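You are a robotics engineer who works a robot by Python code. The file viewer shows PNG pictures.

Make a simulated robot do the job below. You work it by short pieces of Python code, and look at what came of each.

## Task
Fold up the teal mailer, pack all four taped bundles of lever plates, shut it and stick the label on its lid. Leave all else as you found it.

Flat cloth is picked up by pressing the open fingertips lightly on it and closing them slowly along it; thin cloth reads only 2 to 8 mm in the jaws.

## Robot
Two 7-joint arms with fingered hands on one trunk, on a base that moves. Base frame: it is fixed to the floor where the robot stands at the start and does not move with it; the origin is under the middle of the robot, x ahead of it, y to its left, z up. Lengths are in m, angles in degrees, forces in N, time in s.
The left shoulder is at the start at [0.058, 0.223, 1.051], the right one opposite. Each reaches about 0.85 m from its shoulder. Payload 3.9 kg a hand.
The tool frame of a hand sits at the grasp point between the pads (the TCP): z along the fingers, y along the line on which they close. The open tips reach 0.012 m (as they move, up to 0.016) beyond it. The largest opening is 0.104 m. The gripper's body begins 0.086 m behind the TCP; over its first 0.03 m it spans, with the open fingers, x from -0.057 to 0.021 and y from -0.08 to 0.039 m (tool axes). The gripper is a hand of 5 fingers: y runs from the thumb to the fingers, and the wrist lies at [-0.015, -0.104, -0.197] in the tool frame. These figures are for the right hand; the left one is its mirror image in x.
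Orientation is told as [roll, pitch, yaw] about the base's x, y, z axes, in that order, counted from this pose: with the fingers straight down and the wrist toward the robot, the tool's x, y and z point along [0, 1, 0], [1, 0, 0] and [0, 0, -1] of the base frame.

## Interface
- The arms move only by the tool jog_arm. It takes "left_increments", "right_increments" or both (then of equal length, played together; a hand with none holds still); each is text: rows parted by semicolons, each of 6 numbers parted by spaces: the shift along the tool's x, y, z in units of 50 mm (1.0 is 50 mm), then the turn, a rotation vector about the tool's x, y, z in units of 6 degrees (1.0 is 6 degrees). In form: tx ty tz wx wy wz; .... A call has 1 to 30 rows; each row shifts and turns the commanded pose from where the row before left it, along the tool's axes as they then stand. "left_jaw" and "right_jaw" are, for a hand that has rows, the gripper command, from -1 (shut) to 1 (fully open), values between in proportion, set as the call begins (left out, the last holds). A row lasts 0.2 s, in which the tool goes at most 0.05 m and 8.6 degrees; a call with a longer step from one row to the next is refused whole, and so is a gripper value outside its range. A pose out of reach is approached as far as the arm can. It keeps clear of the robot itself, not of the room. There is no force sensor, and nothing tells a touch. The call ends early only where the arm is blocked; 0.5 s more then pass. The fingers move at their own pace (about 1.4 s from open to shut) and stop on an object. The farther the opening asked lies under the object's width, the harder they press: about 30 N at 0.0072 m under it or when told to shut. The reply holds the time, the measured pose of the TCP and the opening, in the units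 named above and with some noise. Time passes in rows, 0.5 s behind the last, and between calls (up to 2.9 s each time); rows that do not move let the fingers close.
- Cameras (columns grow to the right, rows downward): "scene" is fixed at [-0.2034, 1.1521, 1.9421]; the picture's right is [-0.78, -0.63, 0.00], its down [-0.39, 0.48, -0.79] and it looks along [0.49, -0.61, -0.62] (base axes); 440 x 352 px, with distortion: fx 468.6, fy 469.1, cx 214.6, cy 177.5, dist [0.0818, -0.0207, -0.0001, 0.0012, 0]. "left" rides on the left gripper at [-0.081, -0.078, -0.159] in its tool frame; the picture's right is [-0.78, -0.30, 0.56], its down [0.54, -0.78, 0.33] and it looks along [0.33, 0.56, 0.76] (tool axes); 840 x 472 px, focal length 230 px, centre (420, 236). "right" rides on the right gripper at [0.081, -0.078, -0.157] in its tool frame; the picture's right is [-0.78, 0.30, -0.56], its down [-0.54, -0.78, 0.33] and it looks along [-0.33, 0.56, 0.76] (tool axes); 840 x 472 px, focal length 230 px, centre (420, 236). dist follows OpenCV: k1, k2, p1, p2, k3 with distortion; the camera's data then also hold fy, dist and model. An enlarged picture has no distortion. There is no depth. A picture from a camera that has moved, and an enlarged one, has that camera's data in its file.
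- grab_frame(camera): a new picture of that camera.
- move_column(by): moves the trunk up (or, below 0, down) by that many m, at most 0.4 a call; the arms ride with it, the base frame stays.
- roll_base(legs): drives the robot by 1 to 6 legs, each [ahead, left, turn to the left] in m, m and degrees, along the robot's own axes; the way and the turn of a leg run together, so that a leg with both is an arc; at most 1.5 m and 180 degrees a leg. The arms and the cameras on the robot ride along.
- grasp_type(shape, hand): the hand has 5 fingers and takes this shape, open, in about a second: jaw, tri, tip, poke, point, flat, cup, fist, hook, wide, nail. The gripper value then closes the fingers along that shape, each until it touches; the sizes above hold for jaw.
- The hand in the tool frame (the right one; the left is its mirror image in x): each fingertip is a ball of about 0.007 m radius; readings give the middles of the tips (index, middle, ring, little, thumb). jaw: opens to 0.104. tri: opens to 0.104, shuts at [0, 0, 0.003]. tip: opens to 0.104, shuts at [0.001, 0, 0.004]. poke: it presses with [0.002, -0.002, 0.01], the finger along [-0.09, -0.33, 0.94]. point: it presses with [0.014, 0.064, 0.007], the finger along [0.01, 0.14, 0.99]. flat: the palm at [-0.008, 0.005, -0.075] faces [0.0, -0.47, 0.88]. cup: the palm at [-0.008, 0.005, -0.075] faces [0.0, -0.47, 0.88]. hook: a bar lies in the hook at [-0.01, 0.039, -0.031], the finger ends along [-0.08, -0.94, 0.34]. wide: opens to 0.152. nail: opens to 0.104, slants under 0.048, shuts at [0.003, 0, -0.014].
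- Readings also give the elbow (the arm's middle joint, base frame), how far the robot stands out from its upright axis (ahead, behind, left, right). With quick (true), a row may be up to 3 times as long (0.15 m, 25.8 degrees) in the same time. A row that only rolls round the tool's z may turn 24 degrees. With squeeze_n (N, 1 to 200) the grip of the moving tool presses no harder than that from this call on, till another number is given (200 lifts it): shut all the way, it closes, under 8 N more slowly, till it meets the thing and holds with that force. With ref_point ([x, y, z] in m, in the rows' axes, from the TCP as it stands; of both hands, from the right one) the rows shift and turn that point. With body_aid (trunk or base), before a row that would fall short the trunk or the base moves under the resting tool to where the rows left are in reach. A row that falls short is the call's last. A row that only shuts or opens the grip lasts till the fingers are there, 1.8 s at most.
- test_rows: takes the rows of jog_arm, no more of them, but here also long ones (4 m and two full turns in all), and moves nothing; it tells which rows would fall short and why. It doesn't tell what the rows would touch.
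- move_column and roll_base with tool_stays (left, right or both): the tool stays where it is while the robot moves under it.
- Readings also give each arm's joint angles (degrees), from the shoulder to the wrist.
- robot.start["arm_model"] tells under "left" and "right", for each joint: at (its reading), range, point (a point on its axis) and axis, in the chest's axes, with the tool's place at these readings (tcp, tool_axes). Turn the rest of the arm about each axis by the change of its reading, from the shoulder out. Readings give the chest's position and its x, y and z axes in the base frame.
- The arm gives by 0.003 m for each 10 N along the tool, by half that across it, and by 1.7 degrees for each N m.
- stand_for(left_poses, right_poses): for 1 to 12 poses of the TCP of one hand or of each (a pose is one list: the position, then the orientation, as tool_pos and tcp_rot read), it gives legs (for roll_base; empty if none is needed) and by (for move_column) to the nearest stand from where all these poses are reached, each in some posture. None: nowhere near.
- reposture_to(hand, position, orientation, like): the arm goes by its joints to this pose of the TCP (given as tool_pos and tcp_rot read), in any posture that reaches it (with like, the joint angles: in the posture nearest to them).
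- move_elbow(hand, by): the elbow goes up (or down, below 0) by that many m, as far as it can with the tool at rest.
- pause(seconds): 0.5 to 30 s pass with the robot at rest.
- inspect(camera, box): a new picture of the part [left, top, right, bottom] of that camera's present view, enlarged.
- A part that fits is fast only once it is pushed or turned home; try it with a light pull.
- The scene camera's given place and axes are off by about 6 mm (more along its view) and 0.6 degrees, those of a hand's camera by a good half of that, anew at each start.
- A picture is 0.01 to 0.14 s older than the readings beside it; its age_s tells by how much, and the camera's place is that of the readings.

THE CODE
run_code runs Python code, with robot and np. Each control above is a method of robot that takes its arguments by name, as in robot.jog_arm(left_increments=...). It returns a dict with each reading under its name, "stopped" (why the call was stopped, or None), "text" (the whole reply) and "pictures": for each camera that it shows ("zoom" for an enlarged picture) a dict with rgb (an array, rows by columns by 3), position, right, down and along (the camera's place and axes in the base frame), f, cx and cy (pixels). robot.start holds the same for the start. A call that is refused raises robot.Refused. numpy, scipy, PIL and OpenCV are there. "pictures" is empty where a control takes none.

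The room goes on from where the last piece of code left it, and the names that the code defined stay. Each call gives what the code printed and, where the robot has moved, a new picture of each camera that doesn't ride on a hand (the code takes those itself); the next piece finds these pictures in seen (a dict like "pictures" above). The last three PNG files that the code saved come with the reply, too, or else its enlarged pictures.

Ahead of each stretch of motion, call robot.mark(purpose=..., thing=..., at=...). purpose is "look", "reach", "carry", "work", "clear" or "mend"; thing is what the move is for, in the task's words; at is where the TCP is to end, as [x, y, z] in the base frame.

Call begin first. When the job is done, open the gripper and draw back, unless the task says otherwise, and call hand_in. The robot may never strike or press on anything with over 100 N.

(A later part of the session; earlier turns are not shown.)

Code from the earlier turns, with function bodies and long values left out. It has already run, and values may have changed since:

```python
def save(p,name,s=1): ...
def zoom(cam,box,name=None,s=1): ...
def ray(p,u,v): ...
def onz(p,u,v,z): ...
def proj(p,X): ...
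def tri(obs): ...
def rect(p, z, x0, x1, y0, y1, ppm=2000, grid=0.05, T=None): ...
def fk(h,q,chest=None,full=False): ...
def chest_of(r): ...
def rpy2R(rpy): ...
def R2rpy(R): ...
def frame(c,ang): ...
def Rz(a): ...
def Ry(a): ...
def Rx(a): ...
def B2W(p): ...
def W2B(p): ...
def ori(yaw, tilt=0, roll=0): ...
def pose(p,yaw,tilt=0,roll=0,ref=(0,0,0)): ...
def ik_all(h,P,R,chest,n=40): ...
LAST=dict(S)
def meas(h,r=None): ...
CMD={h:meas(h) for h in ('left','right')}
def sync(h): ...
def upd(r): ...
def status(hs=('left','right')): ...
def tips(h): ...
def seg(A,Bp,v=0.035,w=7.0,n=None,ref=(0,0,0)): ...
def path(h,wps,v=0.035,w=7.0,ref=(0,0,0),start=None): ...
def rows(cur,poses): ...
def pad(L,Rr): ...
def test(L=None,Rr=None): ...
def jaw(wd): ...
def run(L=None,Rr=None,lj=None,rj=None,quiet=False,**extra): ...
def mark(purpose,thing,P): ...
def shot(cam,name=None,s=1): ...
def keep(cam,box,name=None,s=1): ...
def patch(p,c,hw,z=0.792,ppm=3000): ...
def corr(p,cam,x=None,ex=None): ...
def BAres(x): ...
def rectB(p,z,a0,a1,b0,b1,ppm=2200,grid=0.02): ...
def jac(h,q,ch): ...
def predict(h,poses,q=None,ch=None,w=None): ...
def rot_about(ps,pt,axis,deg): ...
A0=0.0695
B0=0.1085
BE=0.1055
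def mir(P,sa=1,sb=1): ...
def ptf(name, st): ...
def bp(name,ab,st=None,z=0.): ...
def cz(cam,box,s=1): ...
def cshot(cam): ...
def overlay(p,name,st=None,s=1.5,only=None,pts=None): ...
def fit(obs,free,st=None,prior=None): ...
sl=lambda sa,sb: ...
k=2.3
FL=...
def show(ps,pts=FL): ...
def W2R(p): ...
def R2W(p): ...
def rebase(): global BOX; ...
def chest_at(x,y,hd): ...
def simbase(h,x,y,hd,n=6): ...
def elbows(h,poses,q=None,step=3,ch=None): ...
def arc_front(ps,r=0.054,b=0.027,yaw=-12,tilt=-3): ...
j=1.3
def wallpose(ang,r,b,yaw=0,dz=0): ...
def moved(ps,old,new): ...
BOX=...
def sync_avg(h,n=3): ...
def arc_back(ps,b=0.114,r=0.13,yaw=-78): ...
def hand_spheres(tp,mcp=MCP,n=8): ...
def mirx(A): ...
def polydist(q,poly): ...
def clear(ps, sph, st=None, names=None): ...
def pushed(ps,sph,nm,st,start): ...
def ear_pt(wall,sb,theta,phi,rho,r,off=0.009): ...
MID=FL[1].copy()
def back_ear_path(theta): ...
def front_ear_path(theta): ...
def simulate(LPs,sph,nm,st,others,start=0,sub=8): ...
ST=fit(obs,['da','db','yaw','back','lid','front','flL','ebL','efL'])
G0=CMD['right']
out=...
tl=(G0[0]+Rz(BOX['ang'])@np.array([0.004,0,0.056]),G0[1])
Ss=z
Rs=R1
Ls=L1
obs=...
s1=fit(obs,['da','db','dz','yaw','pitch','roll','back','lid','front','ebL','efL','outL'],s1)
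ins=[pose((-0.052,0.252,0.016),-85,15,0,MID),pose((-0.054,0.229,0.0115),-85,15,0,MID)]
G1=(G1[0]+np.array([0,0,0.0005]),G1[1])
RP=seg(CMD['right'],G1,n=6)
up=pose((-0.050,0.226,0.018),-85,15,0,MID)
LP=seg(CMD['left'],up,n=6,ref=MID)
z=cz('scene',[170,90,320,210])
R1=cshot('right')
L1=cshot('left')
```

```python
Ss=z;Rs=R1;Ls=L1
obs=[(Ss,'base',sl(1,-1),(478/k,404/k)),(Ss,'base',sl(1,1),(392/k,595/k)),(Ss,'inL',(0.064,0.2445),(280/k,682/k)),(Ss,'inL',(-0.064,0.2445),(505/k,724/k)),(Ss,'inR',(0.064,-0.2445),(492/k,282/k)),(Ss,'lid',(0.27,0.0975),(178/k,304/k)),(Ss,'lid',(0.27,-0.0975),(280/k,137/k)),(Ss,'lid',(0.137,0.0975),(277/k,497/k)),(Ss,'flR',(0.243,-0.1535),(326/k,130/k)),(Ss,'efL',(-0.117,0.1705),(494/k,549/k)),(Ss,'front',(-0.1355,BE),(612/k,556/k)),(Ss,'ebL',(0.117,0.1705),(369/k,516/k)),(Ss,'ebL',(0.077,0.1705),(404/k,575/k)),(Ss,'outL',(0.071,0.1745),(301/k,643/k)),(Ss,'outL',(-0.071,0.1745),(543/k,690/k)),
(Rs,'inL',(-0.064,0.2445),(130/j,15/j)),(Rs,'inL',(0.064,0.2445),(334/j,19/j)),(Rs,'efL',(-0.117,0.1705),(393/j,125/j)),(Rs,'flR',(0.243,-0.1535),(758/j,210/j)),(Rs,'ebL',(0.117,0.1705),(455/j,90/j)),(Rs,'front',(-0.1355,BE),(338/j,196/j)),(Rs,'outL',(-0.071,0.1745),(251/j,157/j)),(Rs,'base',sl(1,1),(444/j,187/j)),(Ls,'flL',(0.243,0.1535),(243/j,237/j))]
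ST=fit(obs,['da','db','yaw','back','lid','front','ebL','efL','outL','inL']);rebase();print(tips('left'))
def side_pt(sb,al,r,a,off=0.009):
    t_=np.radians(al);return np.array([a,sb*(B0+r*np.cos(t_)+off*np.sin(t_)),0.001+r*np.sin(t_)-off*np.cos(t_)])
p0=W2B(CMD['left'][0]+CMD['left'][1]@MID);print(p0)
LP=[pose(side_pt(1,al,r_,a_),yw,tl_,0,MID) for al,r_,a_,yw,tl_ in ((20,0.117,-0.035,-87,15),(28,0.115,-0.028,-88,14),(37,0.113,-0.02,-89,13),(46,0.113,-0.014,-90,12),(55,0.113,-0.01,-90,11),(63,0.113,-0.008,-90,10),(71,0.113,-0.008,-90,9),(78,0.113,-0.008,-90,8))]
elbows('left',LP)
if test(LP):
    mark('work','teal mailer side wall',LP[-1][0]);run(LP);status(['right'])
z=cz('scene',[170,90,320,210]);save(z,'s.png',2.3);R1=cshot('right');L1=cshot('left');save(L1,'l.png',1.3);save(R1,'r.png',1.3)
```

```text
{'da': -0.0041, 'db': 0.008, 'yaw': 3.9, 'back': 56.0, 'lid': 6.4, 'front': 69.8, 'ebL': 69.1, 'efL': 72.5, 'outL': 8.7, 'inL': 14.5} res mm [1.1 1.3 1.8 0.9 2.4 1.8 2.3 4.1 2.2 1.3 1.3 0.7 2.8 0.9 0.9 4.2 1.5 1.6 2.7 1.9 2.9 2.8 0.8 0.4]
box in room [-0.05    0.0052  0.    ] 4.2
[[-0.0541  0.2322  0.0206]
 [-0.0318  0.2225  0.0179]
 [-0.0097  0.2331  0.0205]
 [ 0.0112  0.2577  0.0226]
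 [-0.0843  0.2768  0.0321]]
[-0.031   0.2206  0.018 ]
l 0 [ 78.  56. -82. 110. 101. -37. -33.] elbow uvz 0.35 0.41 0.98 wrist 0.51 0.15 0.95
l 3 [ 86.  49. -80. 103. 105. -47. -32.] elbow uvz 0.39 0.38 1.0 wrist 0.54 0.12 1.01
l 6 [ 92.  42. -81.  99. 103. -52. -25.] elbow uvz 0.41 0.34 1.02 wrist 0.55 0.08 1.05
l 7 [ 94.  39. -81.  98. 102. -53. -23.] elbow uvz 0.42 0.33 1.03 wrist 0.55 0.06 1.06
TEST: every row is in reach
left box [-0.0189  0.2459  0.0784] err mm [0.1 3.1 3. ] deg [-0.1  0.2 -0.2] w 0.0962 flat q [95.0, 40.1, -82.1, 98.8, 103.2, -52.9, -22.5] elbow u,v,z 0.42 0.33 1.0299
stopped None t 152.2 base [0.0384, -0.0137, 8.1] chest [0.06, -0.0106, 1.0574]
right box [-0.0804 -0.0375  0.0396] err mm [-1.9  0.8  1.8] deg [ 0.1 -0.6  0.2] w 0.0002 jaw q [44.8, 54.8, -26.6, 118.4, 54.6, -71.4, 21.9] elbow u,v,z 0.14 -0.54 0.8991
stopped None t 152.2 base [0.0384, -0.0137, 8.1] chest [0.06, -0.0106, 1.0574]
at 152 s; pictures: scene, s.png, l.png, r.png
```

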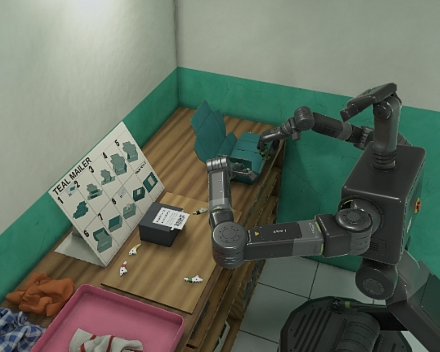

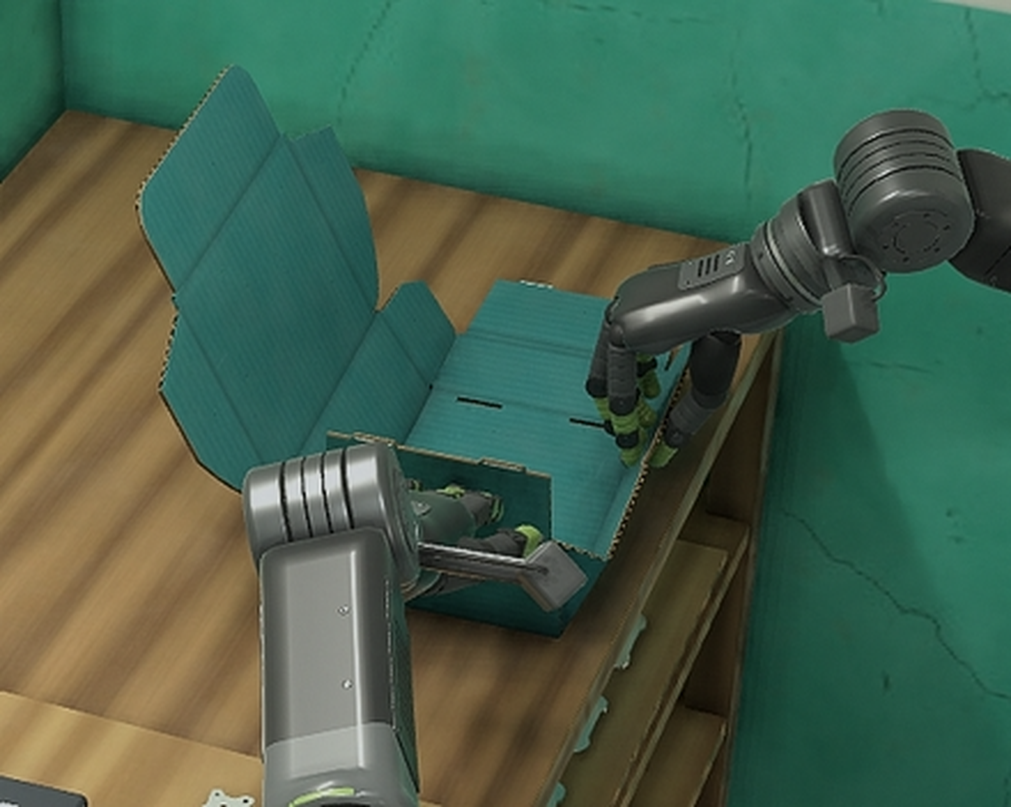

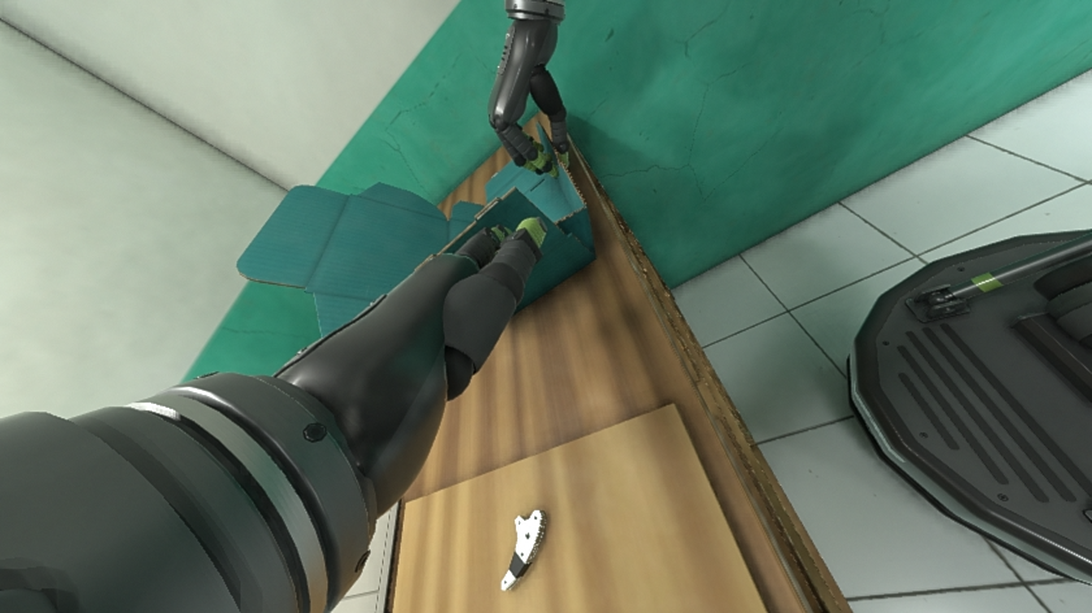

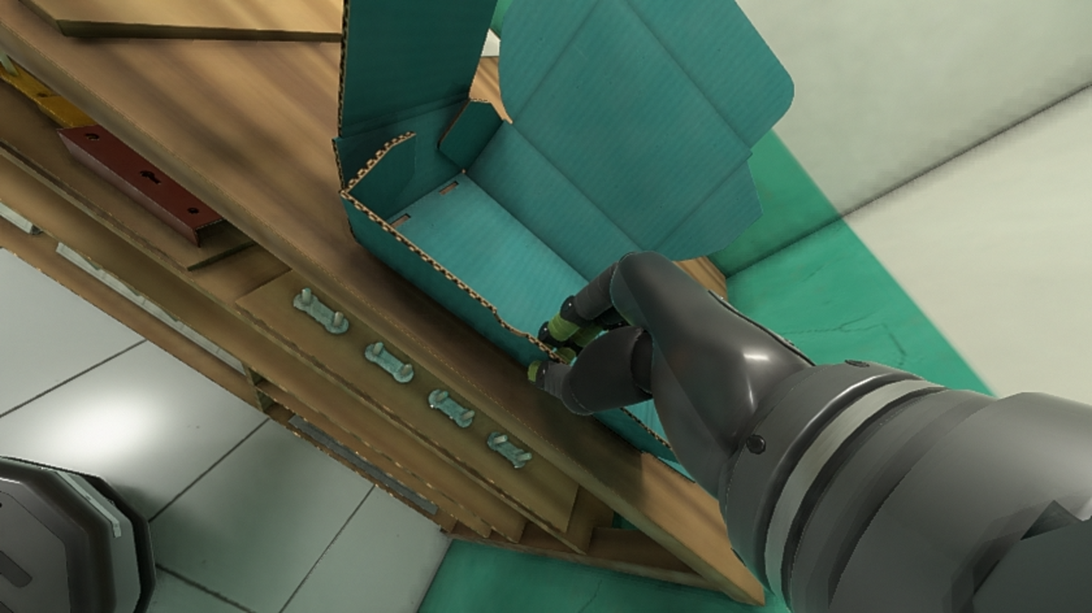

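```python
G2=rot_about(CMD['right'],(-A0,0,0.001),(0,1,0),22);G2=(G2[0]+np.array([0,0,-0.0008]),G2[1]);print(W2B(G2[0]))
RP=seg(CMD['right'],G2,n=5)
def top_pt(sb,be,r,a,off=0.0095,b0=0.1065,z0=0.0665):
    t_=np.radians(be);return np.array([a,sb*(b0-r*np.sin(t_)+off*np.cos(t_)),z0+r*np.cos(t_)+off*np.sin(t_)])
LP=[pose(side_pt(1,al,0.113,-0.008),-90,tl_,0,MID) for al,tl_ in ((79,8),(81,8),(84,7),(87,7),(90,6))]
LP+=[pose(top_pt(1,be,0.046,-0.006),-90,tl_,0,MID) for be,tl_ in ((12,4),(25,2),(38,0),(50,-2),(62,-4))]
elbows('left',LP);elbows('right',RP)
if test(LP,RP):
    mark('work','teal mailer side wall',LP[-1][0]);run(LP,RP)
z=cz('scene',[170,90,320,210]);save(z,'s.png',2.3);R1=cshot('right');L1=cshot('left');save(L1,'l.png',1.3);save(R1,'r.png',1.3)
```

```text
[-0.064  -0.0384  0.0377]
l 0 [ 95.  39. -82.  98. 103. -52. -22.] elbow uvz 0.42 0.33 1.03 wrist 0.55 0.06 1.06
l 3 [ 96.  36. -83.  96. 102. -53. -21.] elbow uvz 0.43 0.32 1.04 wrist 0.55 0.04 1.06
l 6 [100.  29. -85.  91. 101. -58. -17.] elbow uvz 0.44 0.28 1.05 wrist 0.56 -0.0 1.08
l 9 [102.  22. -87.  84. 100. -62. -15.] elbow uvz 0.45 0.24 1.07 wrist 0.56 -0.05 1.09
r 0 [ 49.  52. -29. 114.  57. -77.  20.] elbow uvz 0.16 -0.53 0.9 wrist 0.4 -0.4 1.03
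r 3 [ 61.  46. -35. 102.  61. -90.  18.] elbow uvz 0.21 -0.51 0.92 wrist 0.46 -0.39 1.05
r 4 [ 64.  43. -37.  98.  62. -94.  17.] elbow uvz 0.22 -0.5 0.92 wrist 0.48 -0.39 1.05
TEST: every row is in reach
left box [-0.0207  0.1797  0.088 ] err mm [-3.7  2.4  3.8] deg [-0.2 -0.1 -0.1] w 0.0962 flat q [101.8, 22.8, -85.6, 86.1, 99.5, -62.8, -14.3] elbow u,v,z 0.45 0.24 1.0651
right box [-0.0651 -0.0372  0.0408] err mm [-1.   1.1  3.1] deg [ 0.  -0.7 -0.3] w 0.0002 jaw q [63.6, 43.4, -36.3, 99.4, 62.1, -94.7, 18.2] elbow u,v,z 0.22 -0.5 0.9176
stopped None t 154.8 base [0.0384, -0.0136, 8.1] chest [0.0603, -0.0108, 1.0575]
at 155 s; pictures: scene, s.png, l.png, r.png
```

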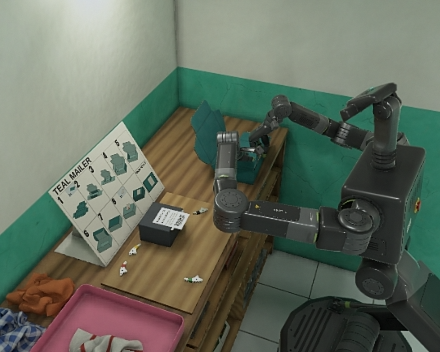

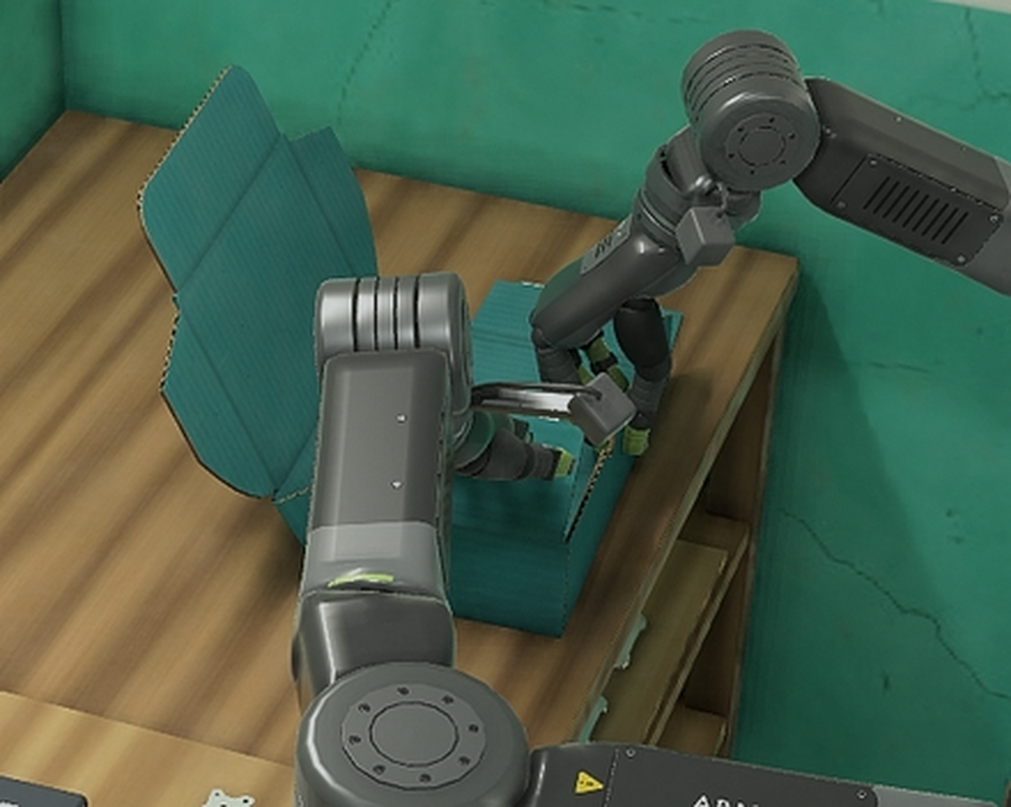

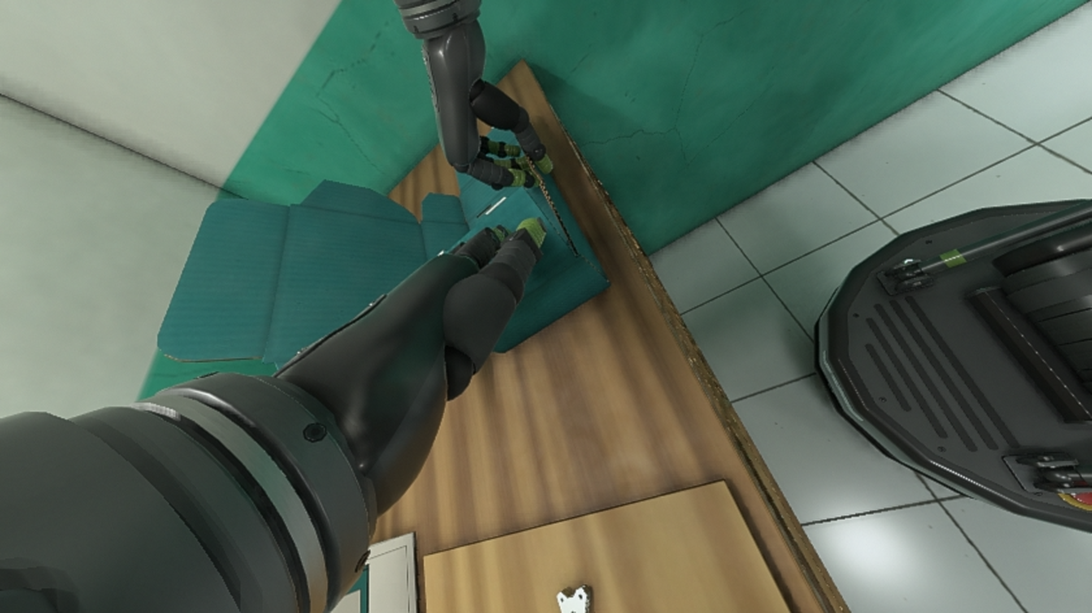

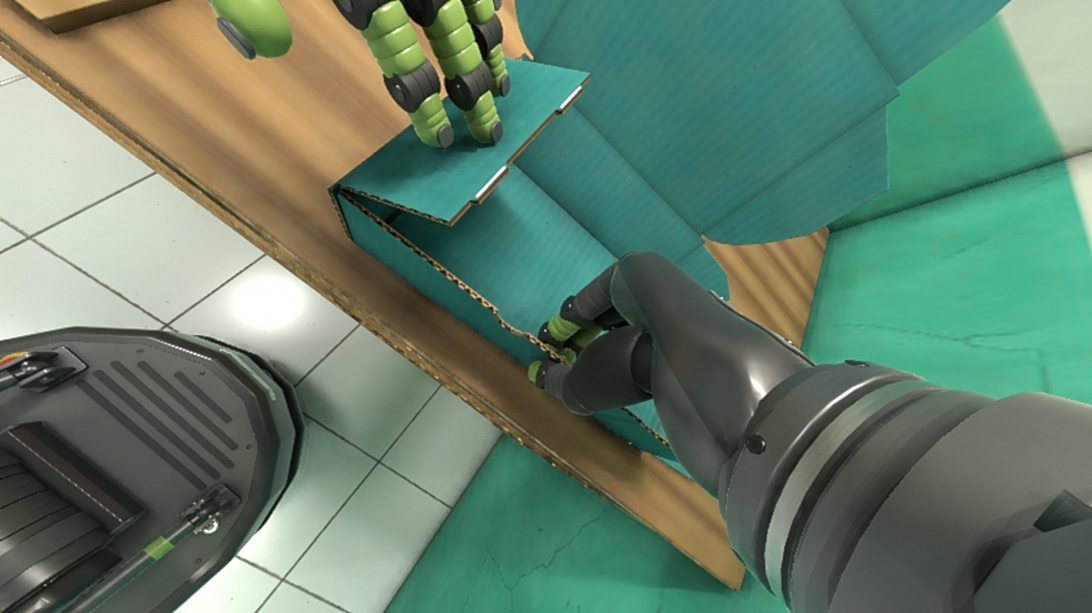

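```python
Rz_=cz('right',[230,0,520,200]);save(Rz_,'a.png',1.4);save(cz('scene',[195,135,268,193]),'b.png',2.2)
Ss=z;Rs=R1;Ls=L1
obs=[(Ss,'inR',(0.064,-0.2445),(494/k,281/k)),(Ss,'inR',(-0.064,-0.2445),(683/k,314/k)),(Ss,'lid',(0.27,0.0975),(174/k,300/k)),(Ss,'lid',(0.27,-0.0975),(283/k,134/k)),(Ss,'lid',(0.137,0.0975),(274/k,495/k)),(Ss,'flR',(0.243,-0.1535),(330/k,127/k)),(Ss,'outL',(-0.071,B0),(560/k,636/k)),(Ss,'outL',(-0.071,0.1745),(568/k,543/k)),
(Rs,'inL',(-0.064,0.2445),(450/j,222/j)),(Rs,'inL',(0.064,0.2445),(590/j,73/j)),(Rs,'outL',(-0.071,0.1745),(331/j,190/j)),(Rs,'outL',(-0.071,B0),(352/j,241/j)),(Rs,'flR',(0.243,-0.1535),(888/j,189/j)),(Rs,'lid',(0.137,-0.0975),(703/j,236/j)),(Rs,'front',(-0.125,0),(512/j,331/j)),(Ls,'outL',(-0.071,B0),(609/j,282/j)),(Ls,'outL',(0.071,B0),(500/j,352/j)),(Ls,'lid',(0.27,-0.0975),(289/j,206/j))]
ST.update(outL=90,strL=30,inL=30,front=90,efL=92,ebL=100);ST=fit(obs,['da','db','yaw','back','lid','front','outL','strL','inL']);overlay(Rz_,'c.png',s=1.4)
```

```text
{'da': 0.0018, 'db': -0.0014, 'yaw': -1.0, 'back': 52.5, 'lid': 11.6, 'front': 86.7, 'outL': 90.4, 'strL': 5.7, 'inL': 52.2} res mm [2.9 2.3 1.5 2.1 3.8 2.1 2.5 1.8 0.3 0.3 0.8 0.1 2.2 4.1 4.2 2.1 2.2 3.1]
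at 155 s; pictures: a.png, b.png, c.png
```

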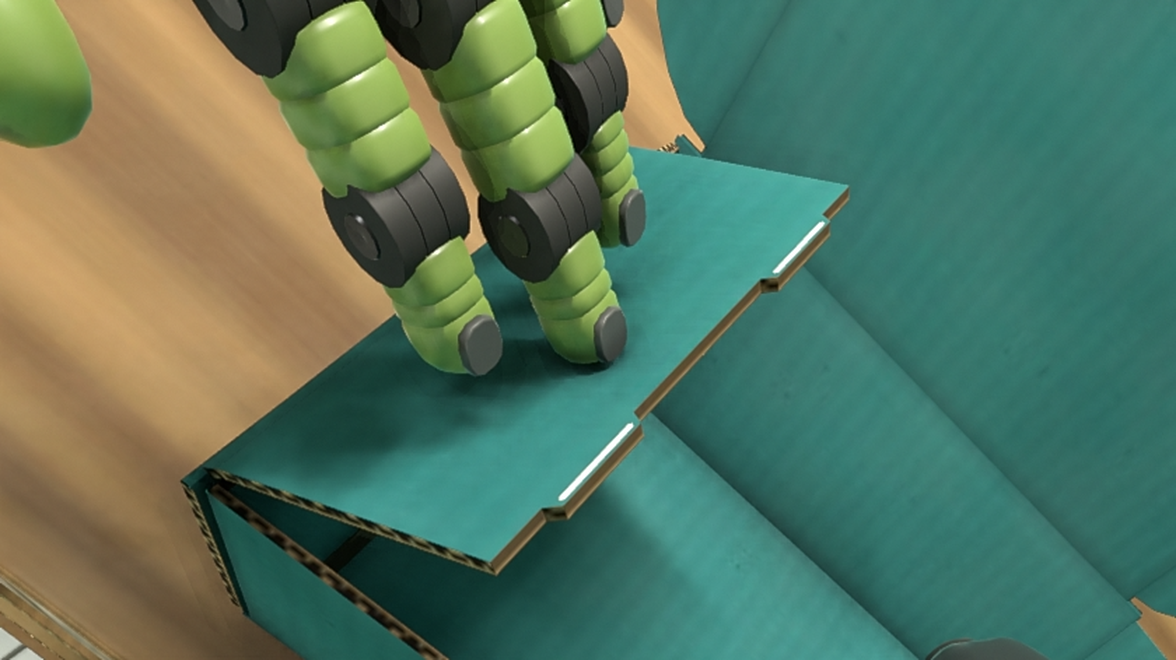

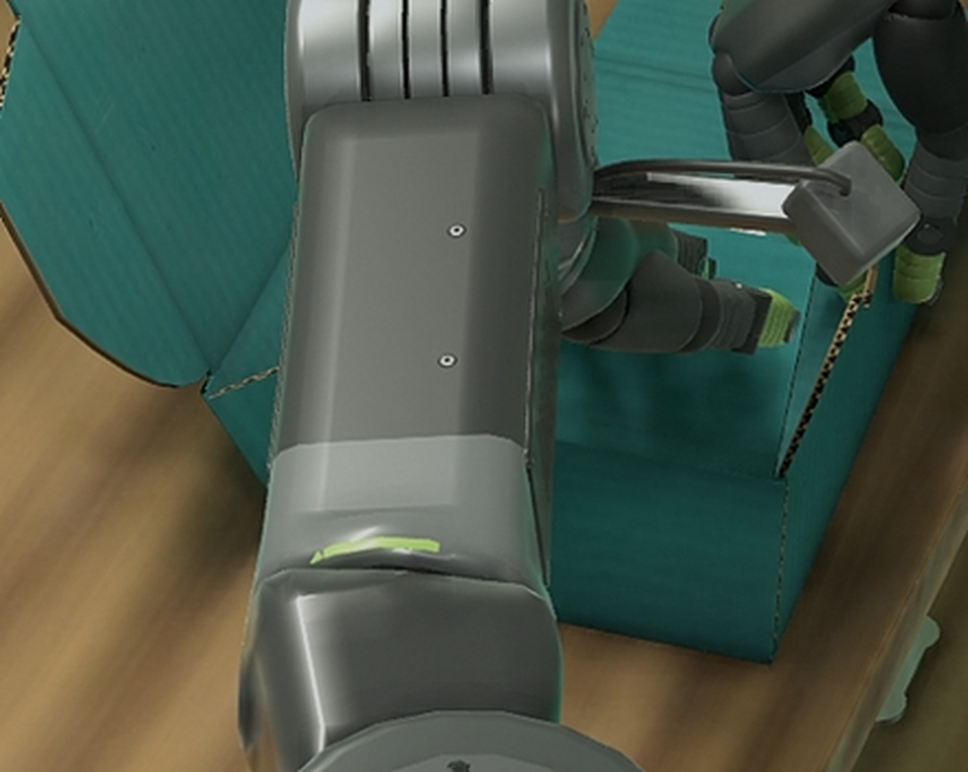

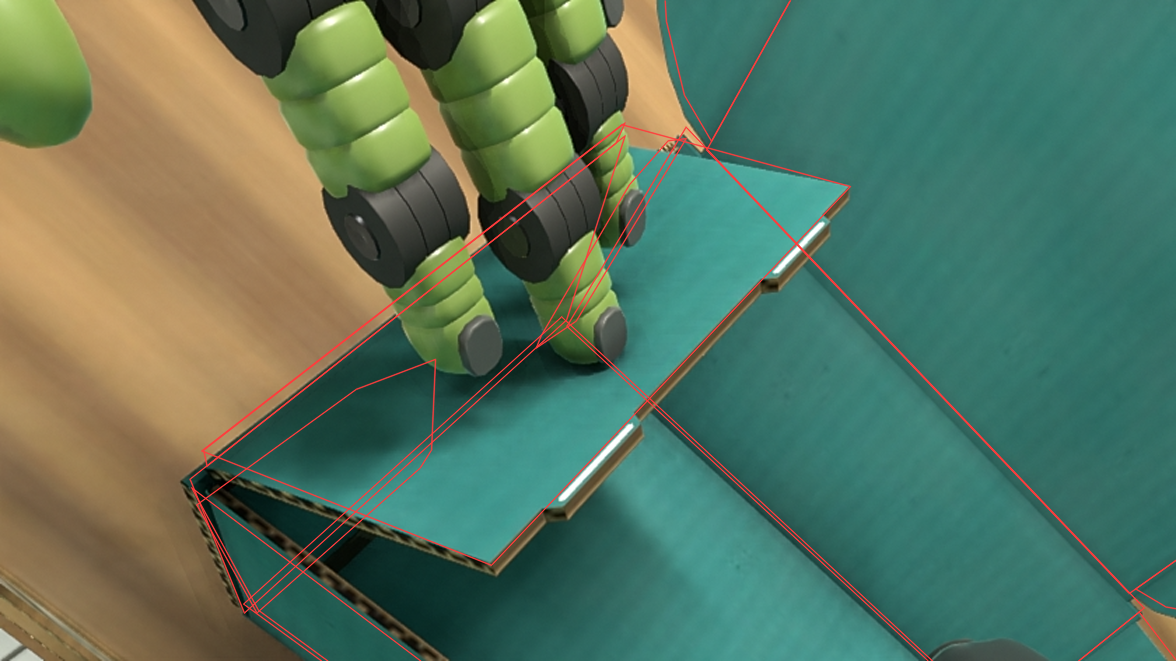

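```python
ST.update(strL=48,inL=12,back=54,lid=8);rebase()
LP=[pose(top_pt(1,be,0.046,-0.006),-90,tl_,0,MID) for be,tl_ in ((72,-7),(82,-10),(92,-13),(101,-16),(110,-20))]
elbows('left',LP)
if test(LP):
    mark('work','teal mailer inner wall',LP[-1][0]);run(LP);print(tips('left'));status(['right'])
z=cz('scene',[170,90,320,210]);save(z,'s.png',2.3);R1=cz('right',[220,0,760,330]);L1=cshot('left');save(L1,'l.png',1.3);save(R1,'r.png',1.3)
```

```text
box in room [-0.0481  0.004   0.    ] 3.3
l 0 [102.  18. -87.  80. 100. -66. -17.] elbow uvz 0.45 0.22 1.07 wrist 0.57 -0.06 1.09
l 3 [105.  11. -90.  73. 100. -73. -17.] elbow uvz 0.46 0.18 1.08 wrist 0.57 -0.1 1.1
l 4 [106.   9. -91.  69. 100. -76. -17.] elbow uvz 0.45 0.16 1.09 wrist 0.57 -0.12 1.1
TEST: every row is in reach
left box [-0.0174  0.167   0.0918] err mm [-0.4  0.8 14.4] deg [-4.8 -0.5 -0.1] w 0.0962 flat q [106.5, 12.2, -89.7, 73.7, 101.6, -72.5, -16.3] elbow u,v,z 0.45 0.18 1.092
stopped None t 156.3 base [0.0384, -0.0136, 8.1] chest [0.0581, -0.0114, 1.0562]
[[-0.0292  0.0677  0.0896]
 [-0.0081  0.0566  0.0845]
 [ 0.0152  0.0677  0.0901]
 [ 0.0358  0.088   0.1047]
 [-0.0589  0.101   0.1219]]
right box [-0.0675 -0.0383  0.0406] err mm [-2.3 -0.2  2.9] deg [-0.1 -0.9 -0.5] w 0.0002 jaw q [63.7, 43.4, -36.3, 99.2, 61.9, -94.6, 18.1] elbow u,v,z 0.22 -0.5 0.9199
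stopped None t 156.3 base [0.0384, -0.0136, 8.1] chest [0.0581, -0.0114, 1.0562]
at 156 s; pictures: scene, s.png, l.png, r.png
```

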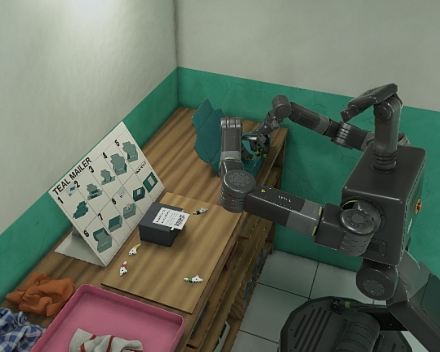

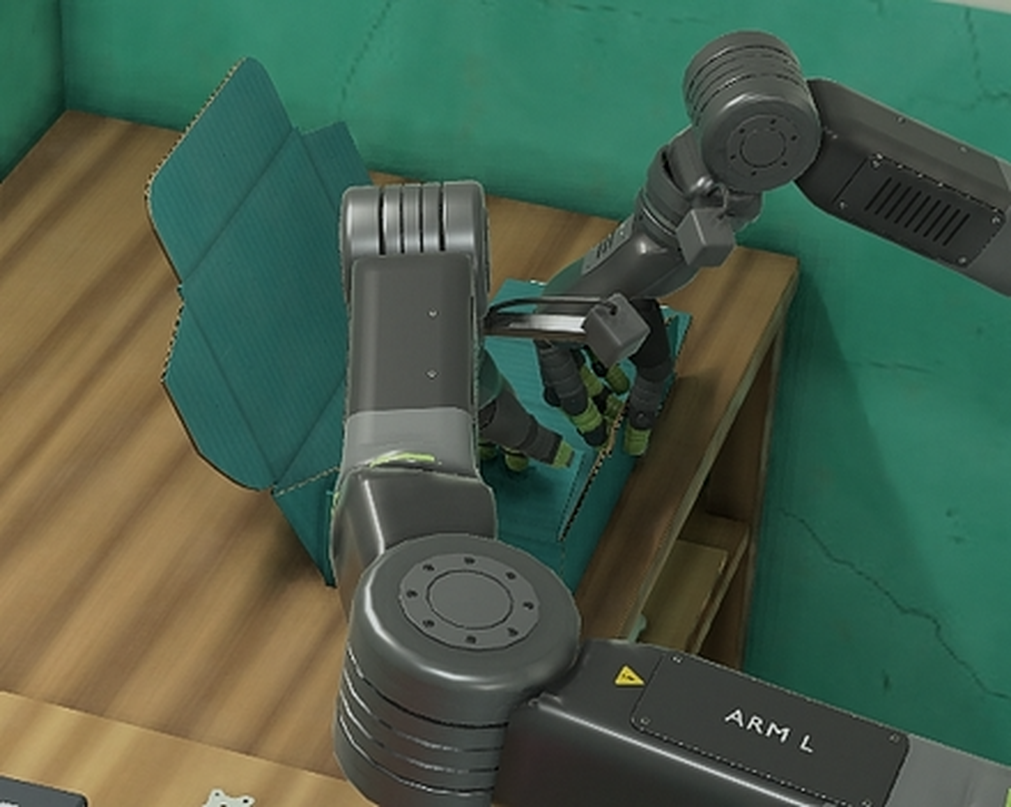

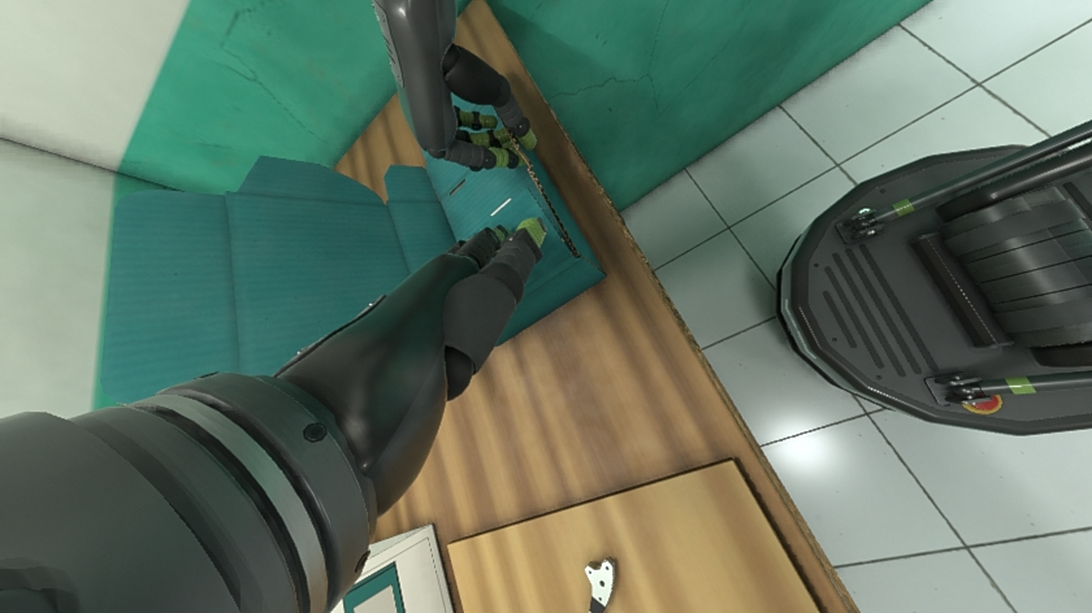

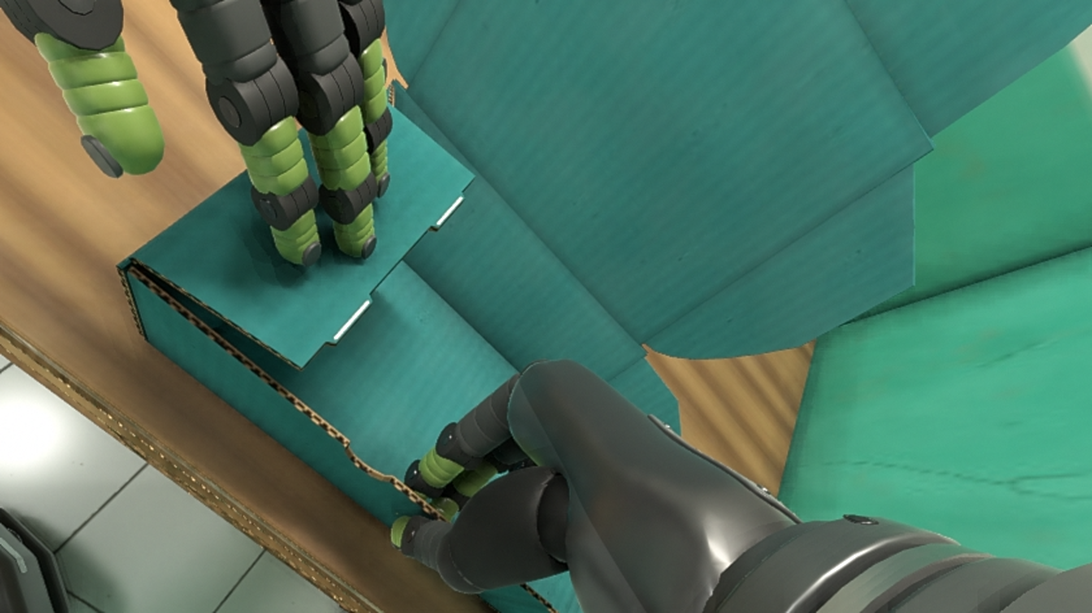

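```python
LP=[pose(top_pt(1,be,0.046,-0.008),-90,tl_,0,MID) for be,tl_ in ((85,-13),(60,-6),(35,0),(10,4))]+[pose(p_,-90,tl_,0,MID) for p_,tl_ in (((-0.012,0.135,0.117),7),((-0.016,0.16,0.122),9))]
mark('mend','teal mailer side wall',LP[-1][0]);run(LP)
r=robot.grasp_type(shape='jaw',hand='left');upd(r);status();print(tips('left'),LAST['left_fingertips'])
z=cz('scene',[170,90,320,210]);save(z,'s.png',2.3);R1=cshot('right');L1=cshot('left');save(L1,'l.png',1.3);save(R1,'r.png',1.3)
```

```text
left box [-0.0271  0.2655  0.0903] err mm [-0.1  4.1  4.3] deg [ 0.1 -0.3  0.1] w 0.0962 flat q [94.7, 43.4, -79.6, 100.9, 105.1, -54.6, -24.8] elbow u,v,z 0.41 0.35 1.0292
stopped None t 158.2 base [0.0384, -0.0137, 8.0] chest [0.0614, -0.0114, 1.0557]
left box [-0.0271  0.2654  0.0901] err mm [-0.1  4.   4.1] deg [ 0.2 -0.3  0.1] w 0.0978 jaw q [94.7, 43.3, -79.6, 100.8, 105.1, -54.7, -24.8] elbow u,v,z 0.41 0.35 1.0274
right box [-0.0652 -0.0383  0.0406] err mm [-0.  -0.2  2.9] deg [ 0.  -0.6 -0.2] w 0.0002 jaw q [63.8, 43.4, -36.2, 99.5, 62.2, -94.9, 18.1] elbow u,v,z 0.23 -0.5 0.9229
stopped None t 159.1 base [0.0384, -0.0137, 8.1] chest [0.0614, -0.0113, 1.0557]
[[-0.0329  0.2043  0.099 ]
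 [-0.0162  0.2027  0.0954]
 [ 0.0004  0.2029  0.0994]
 [ 0.017   0.209   0.1206]
 [-0.0362  0.3186  0.0785]] [[-0.0058, 0.0618, 0.0005], [0.0109, 0.0628, 0.0044], [0.0275, 0.0632, 0.0005], [0.0442, 0.0604, -0.0213], [-0.0091, -0.0543, 0.0033]]
at 159 s; pictures: scene, s.png, l.png, r.png
```

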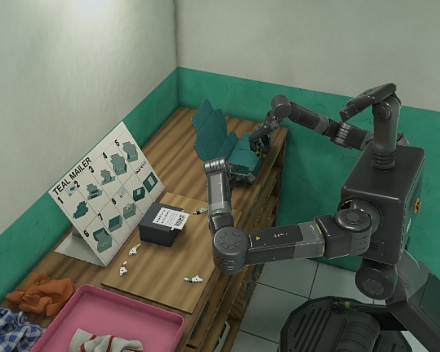

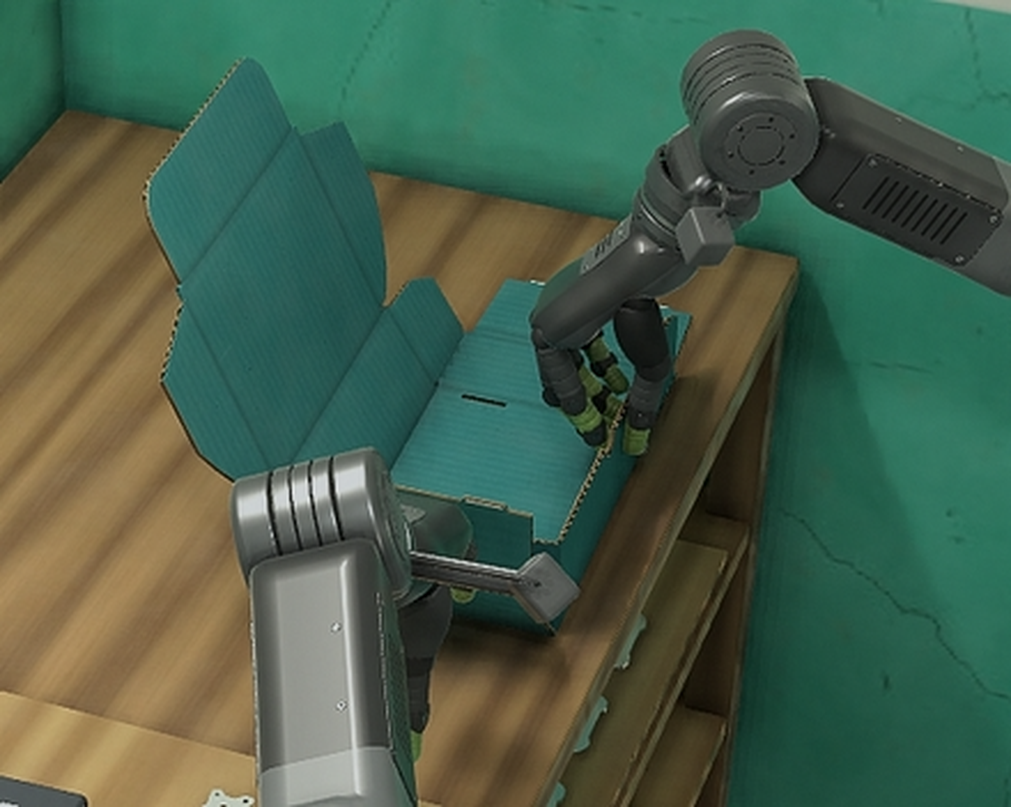

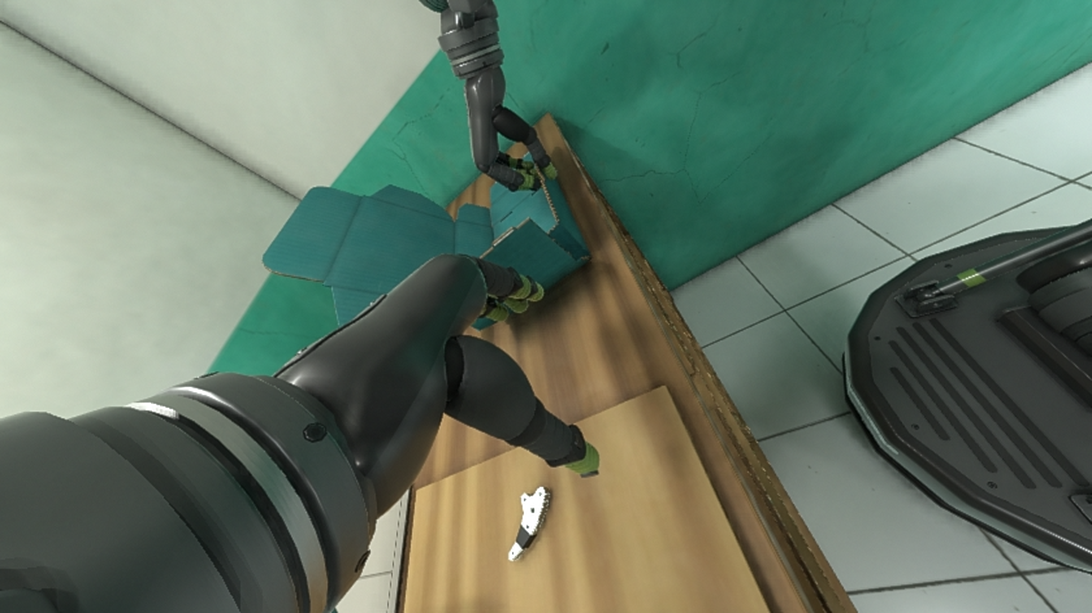

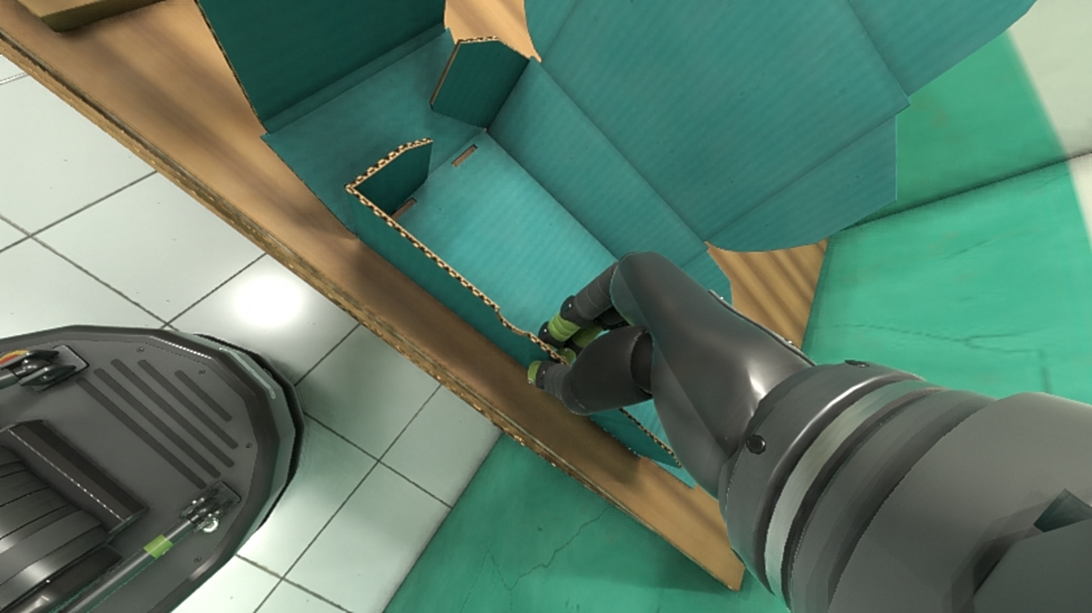

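```python
status()
ps=cz('scene',[170,90,320,210]); save(ps,'s.png',2.3)
pl=cshot('left'); save(pl,'l.png',1.3)
pr=cshot('right'); save(pr,'r.png',1.3)
print(BOX, ST)
import inspect as _i
```

```text
left box [-0.0271  0.2654  0.0901] err mm [-0.1  4.   4.1] deg [ 0.2 -0.3  0.1] w 0.0978 jaw q [94.7, 43.3, -79.6, 100.8, 105.1, -54.7, -24.8] elbow u,v,z 0.41 0.35 1.0274
right box [-0.0652 -0.0383  0.0406] err mm [-0.  -0.2  2.9] deg [ 0.  -0.6 -0.2] w 0.0002 jaw q [63.8, 43.4, -36.2, 99.5, 62.2, -94.9, 18.1] elbow u,v,z 0.23 -0.5 0.9229
stopped None t 159.1 base [0.0384, -0.0137, 8.1] chest [0.0614, -0.0113, 1.0557]
{'c': array([ 0.6543, -0.1201,  0.8   ]), 'ang': 20.98250602409125} {'front': 86.66097661568543, 'back': 54, 'lid': 8, 'tuck': 0.0, 'ebL': 100, 'efL': 92, 'flL': -1.829375696574, 'outL': 90.43432981355247, 'strL': 48, 'inL': 12, 'ebR': 0.0, 'efR': 0.0, 'flR': 0.0, 'outR': 0, 'strR': 0.0, 'inR': 0.0, 'da': 0.0, 'db': 0.0, 'dz': 0, 'yaw': 0.0, 'pitch': 0, 'roll': 0}
at 159 s; pictures: s.png, l.png, r.png
```

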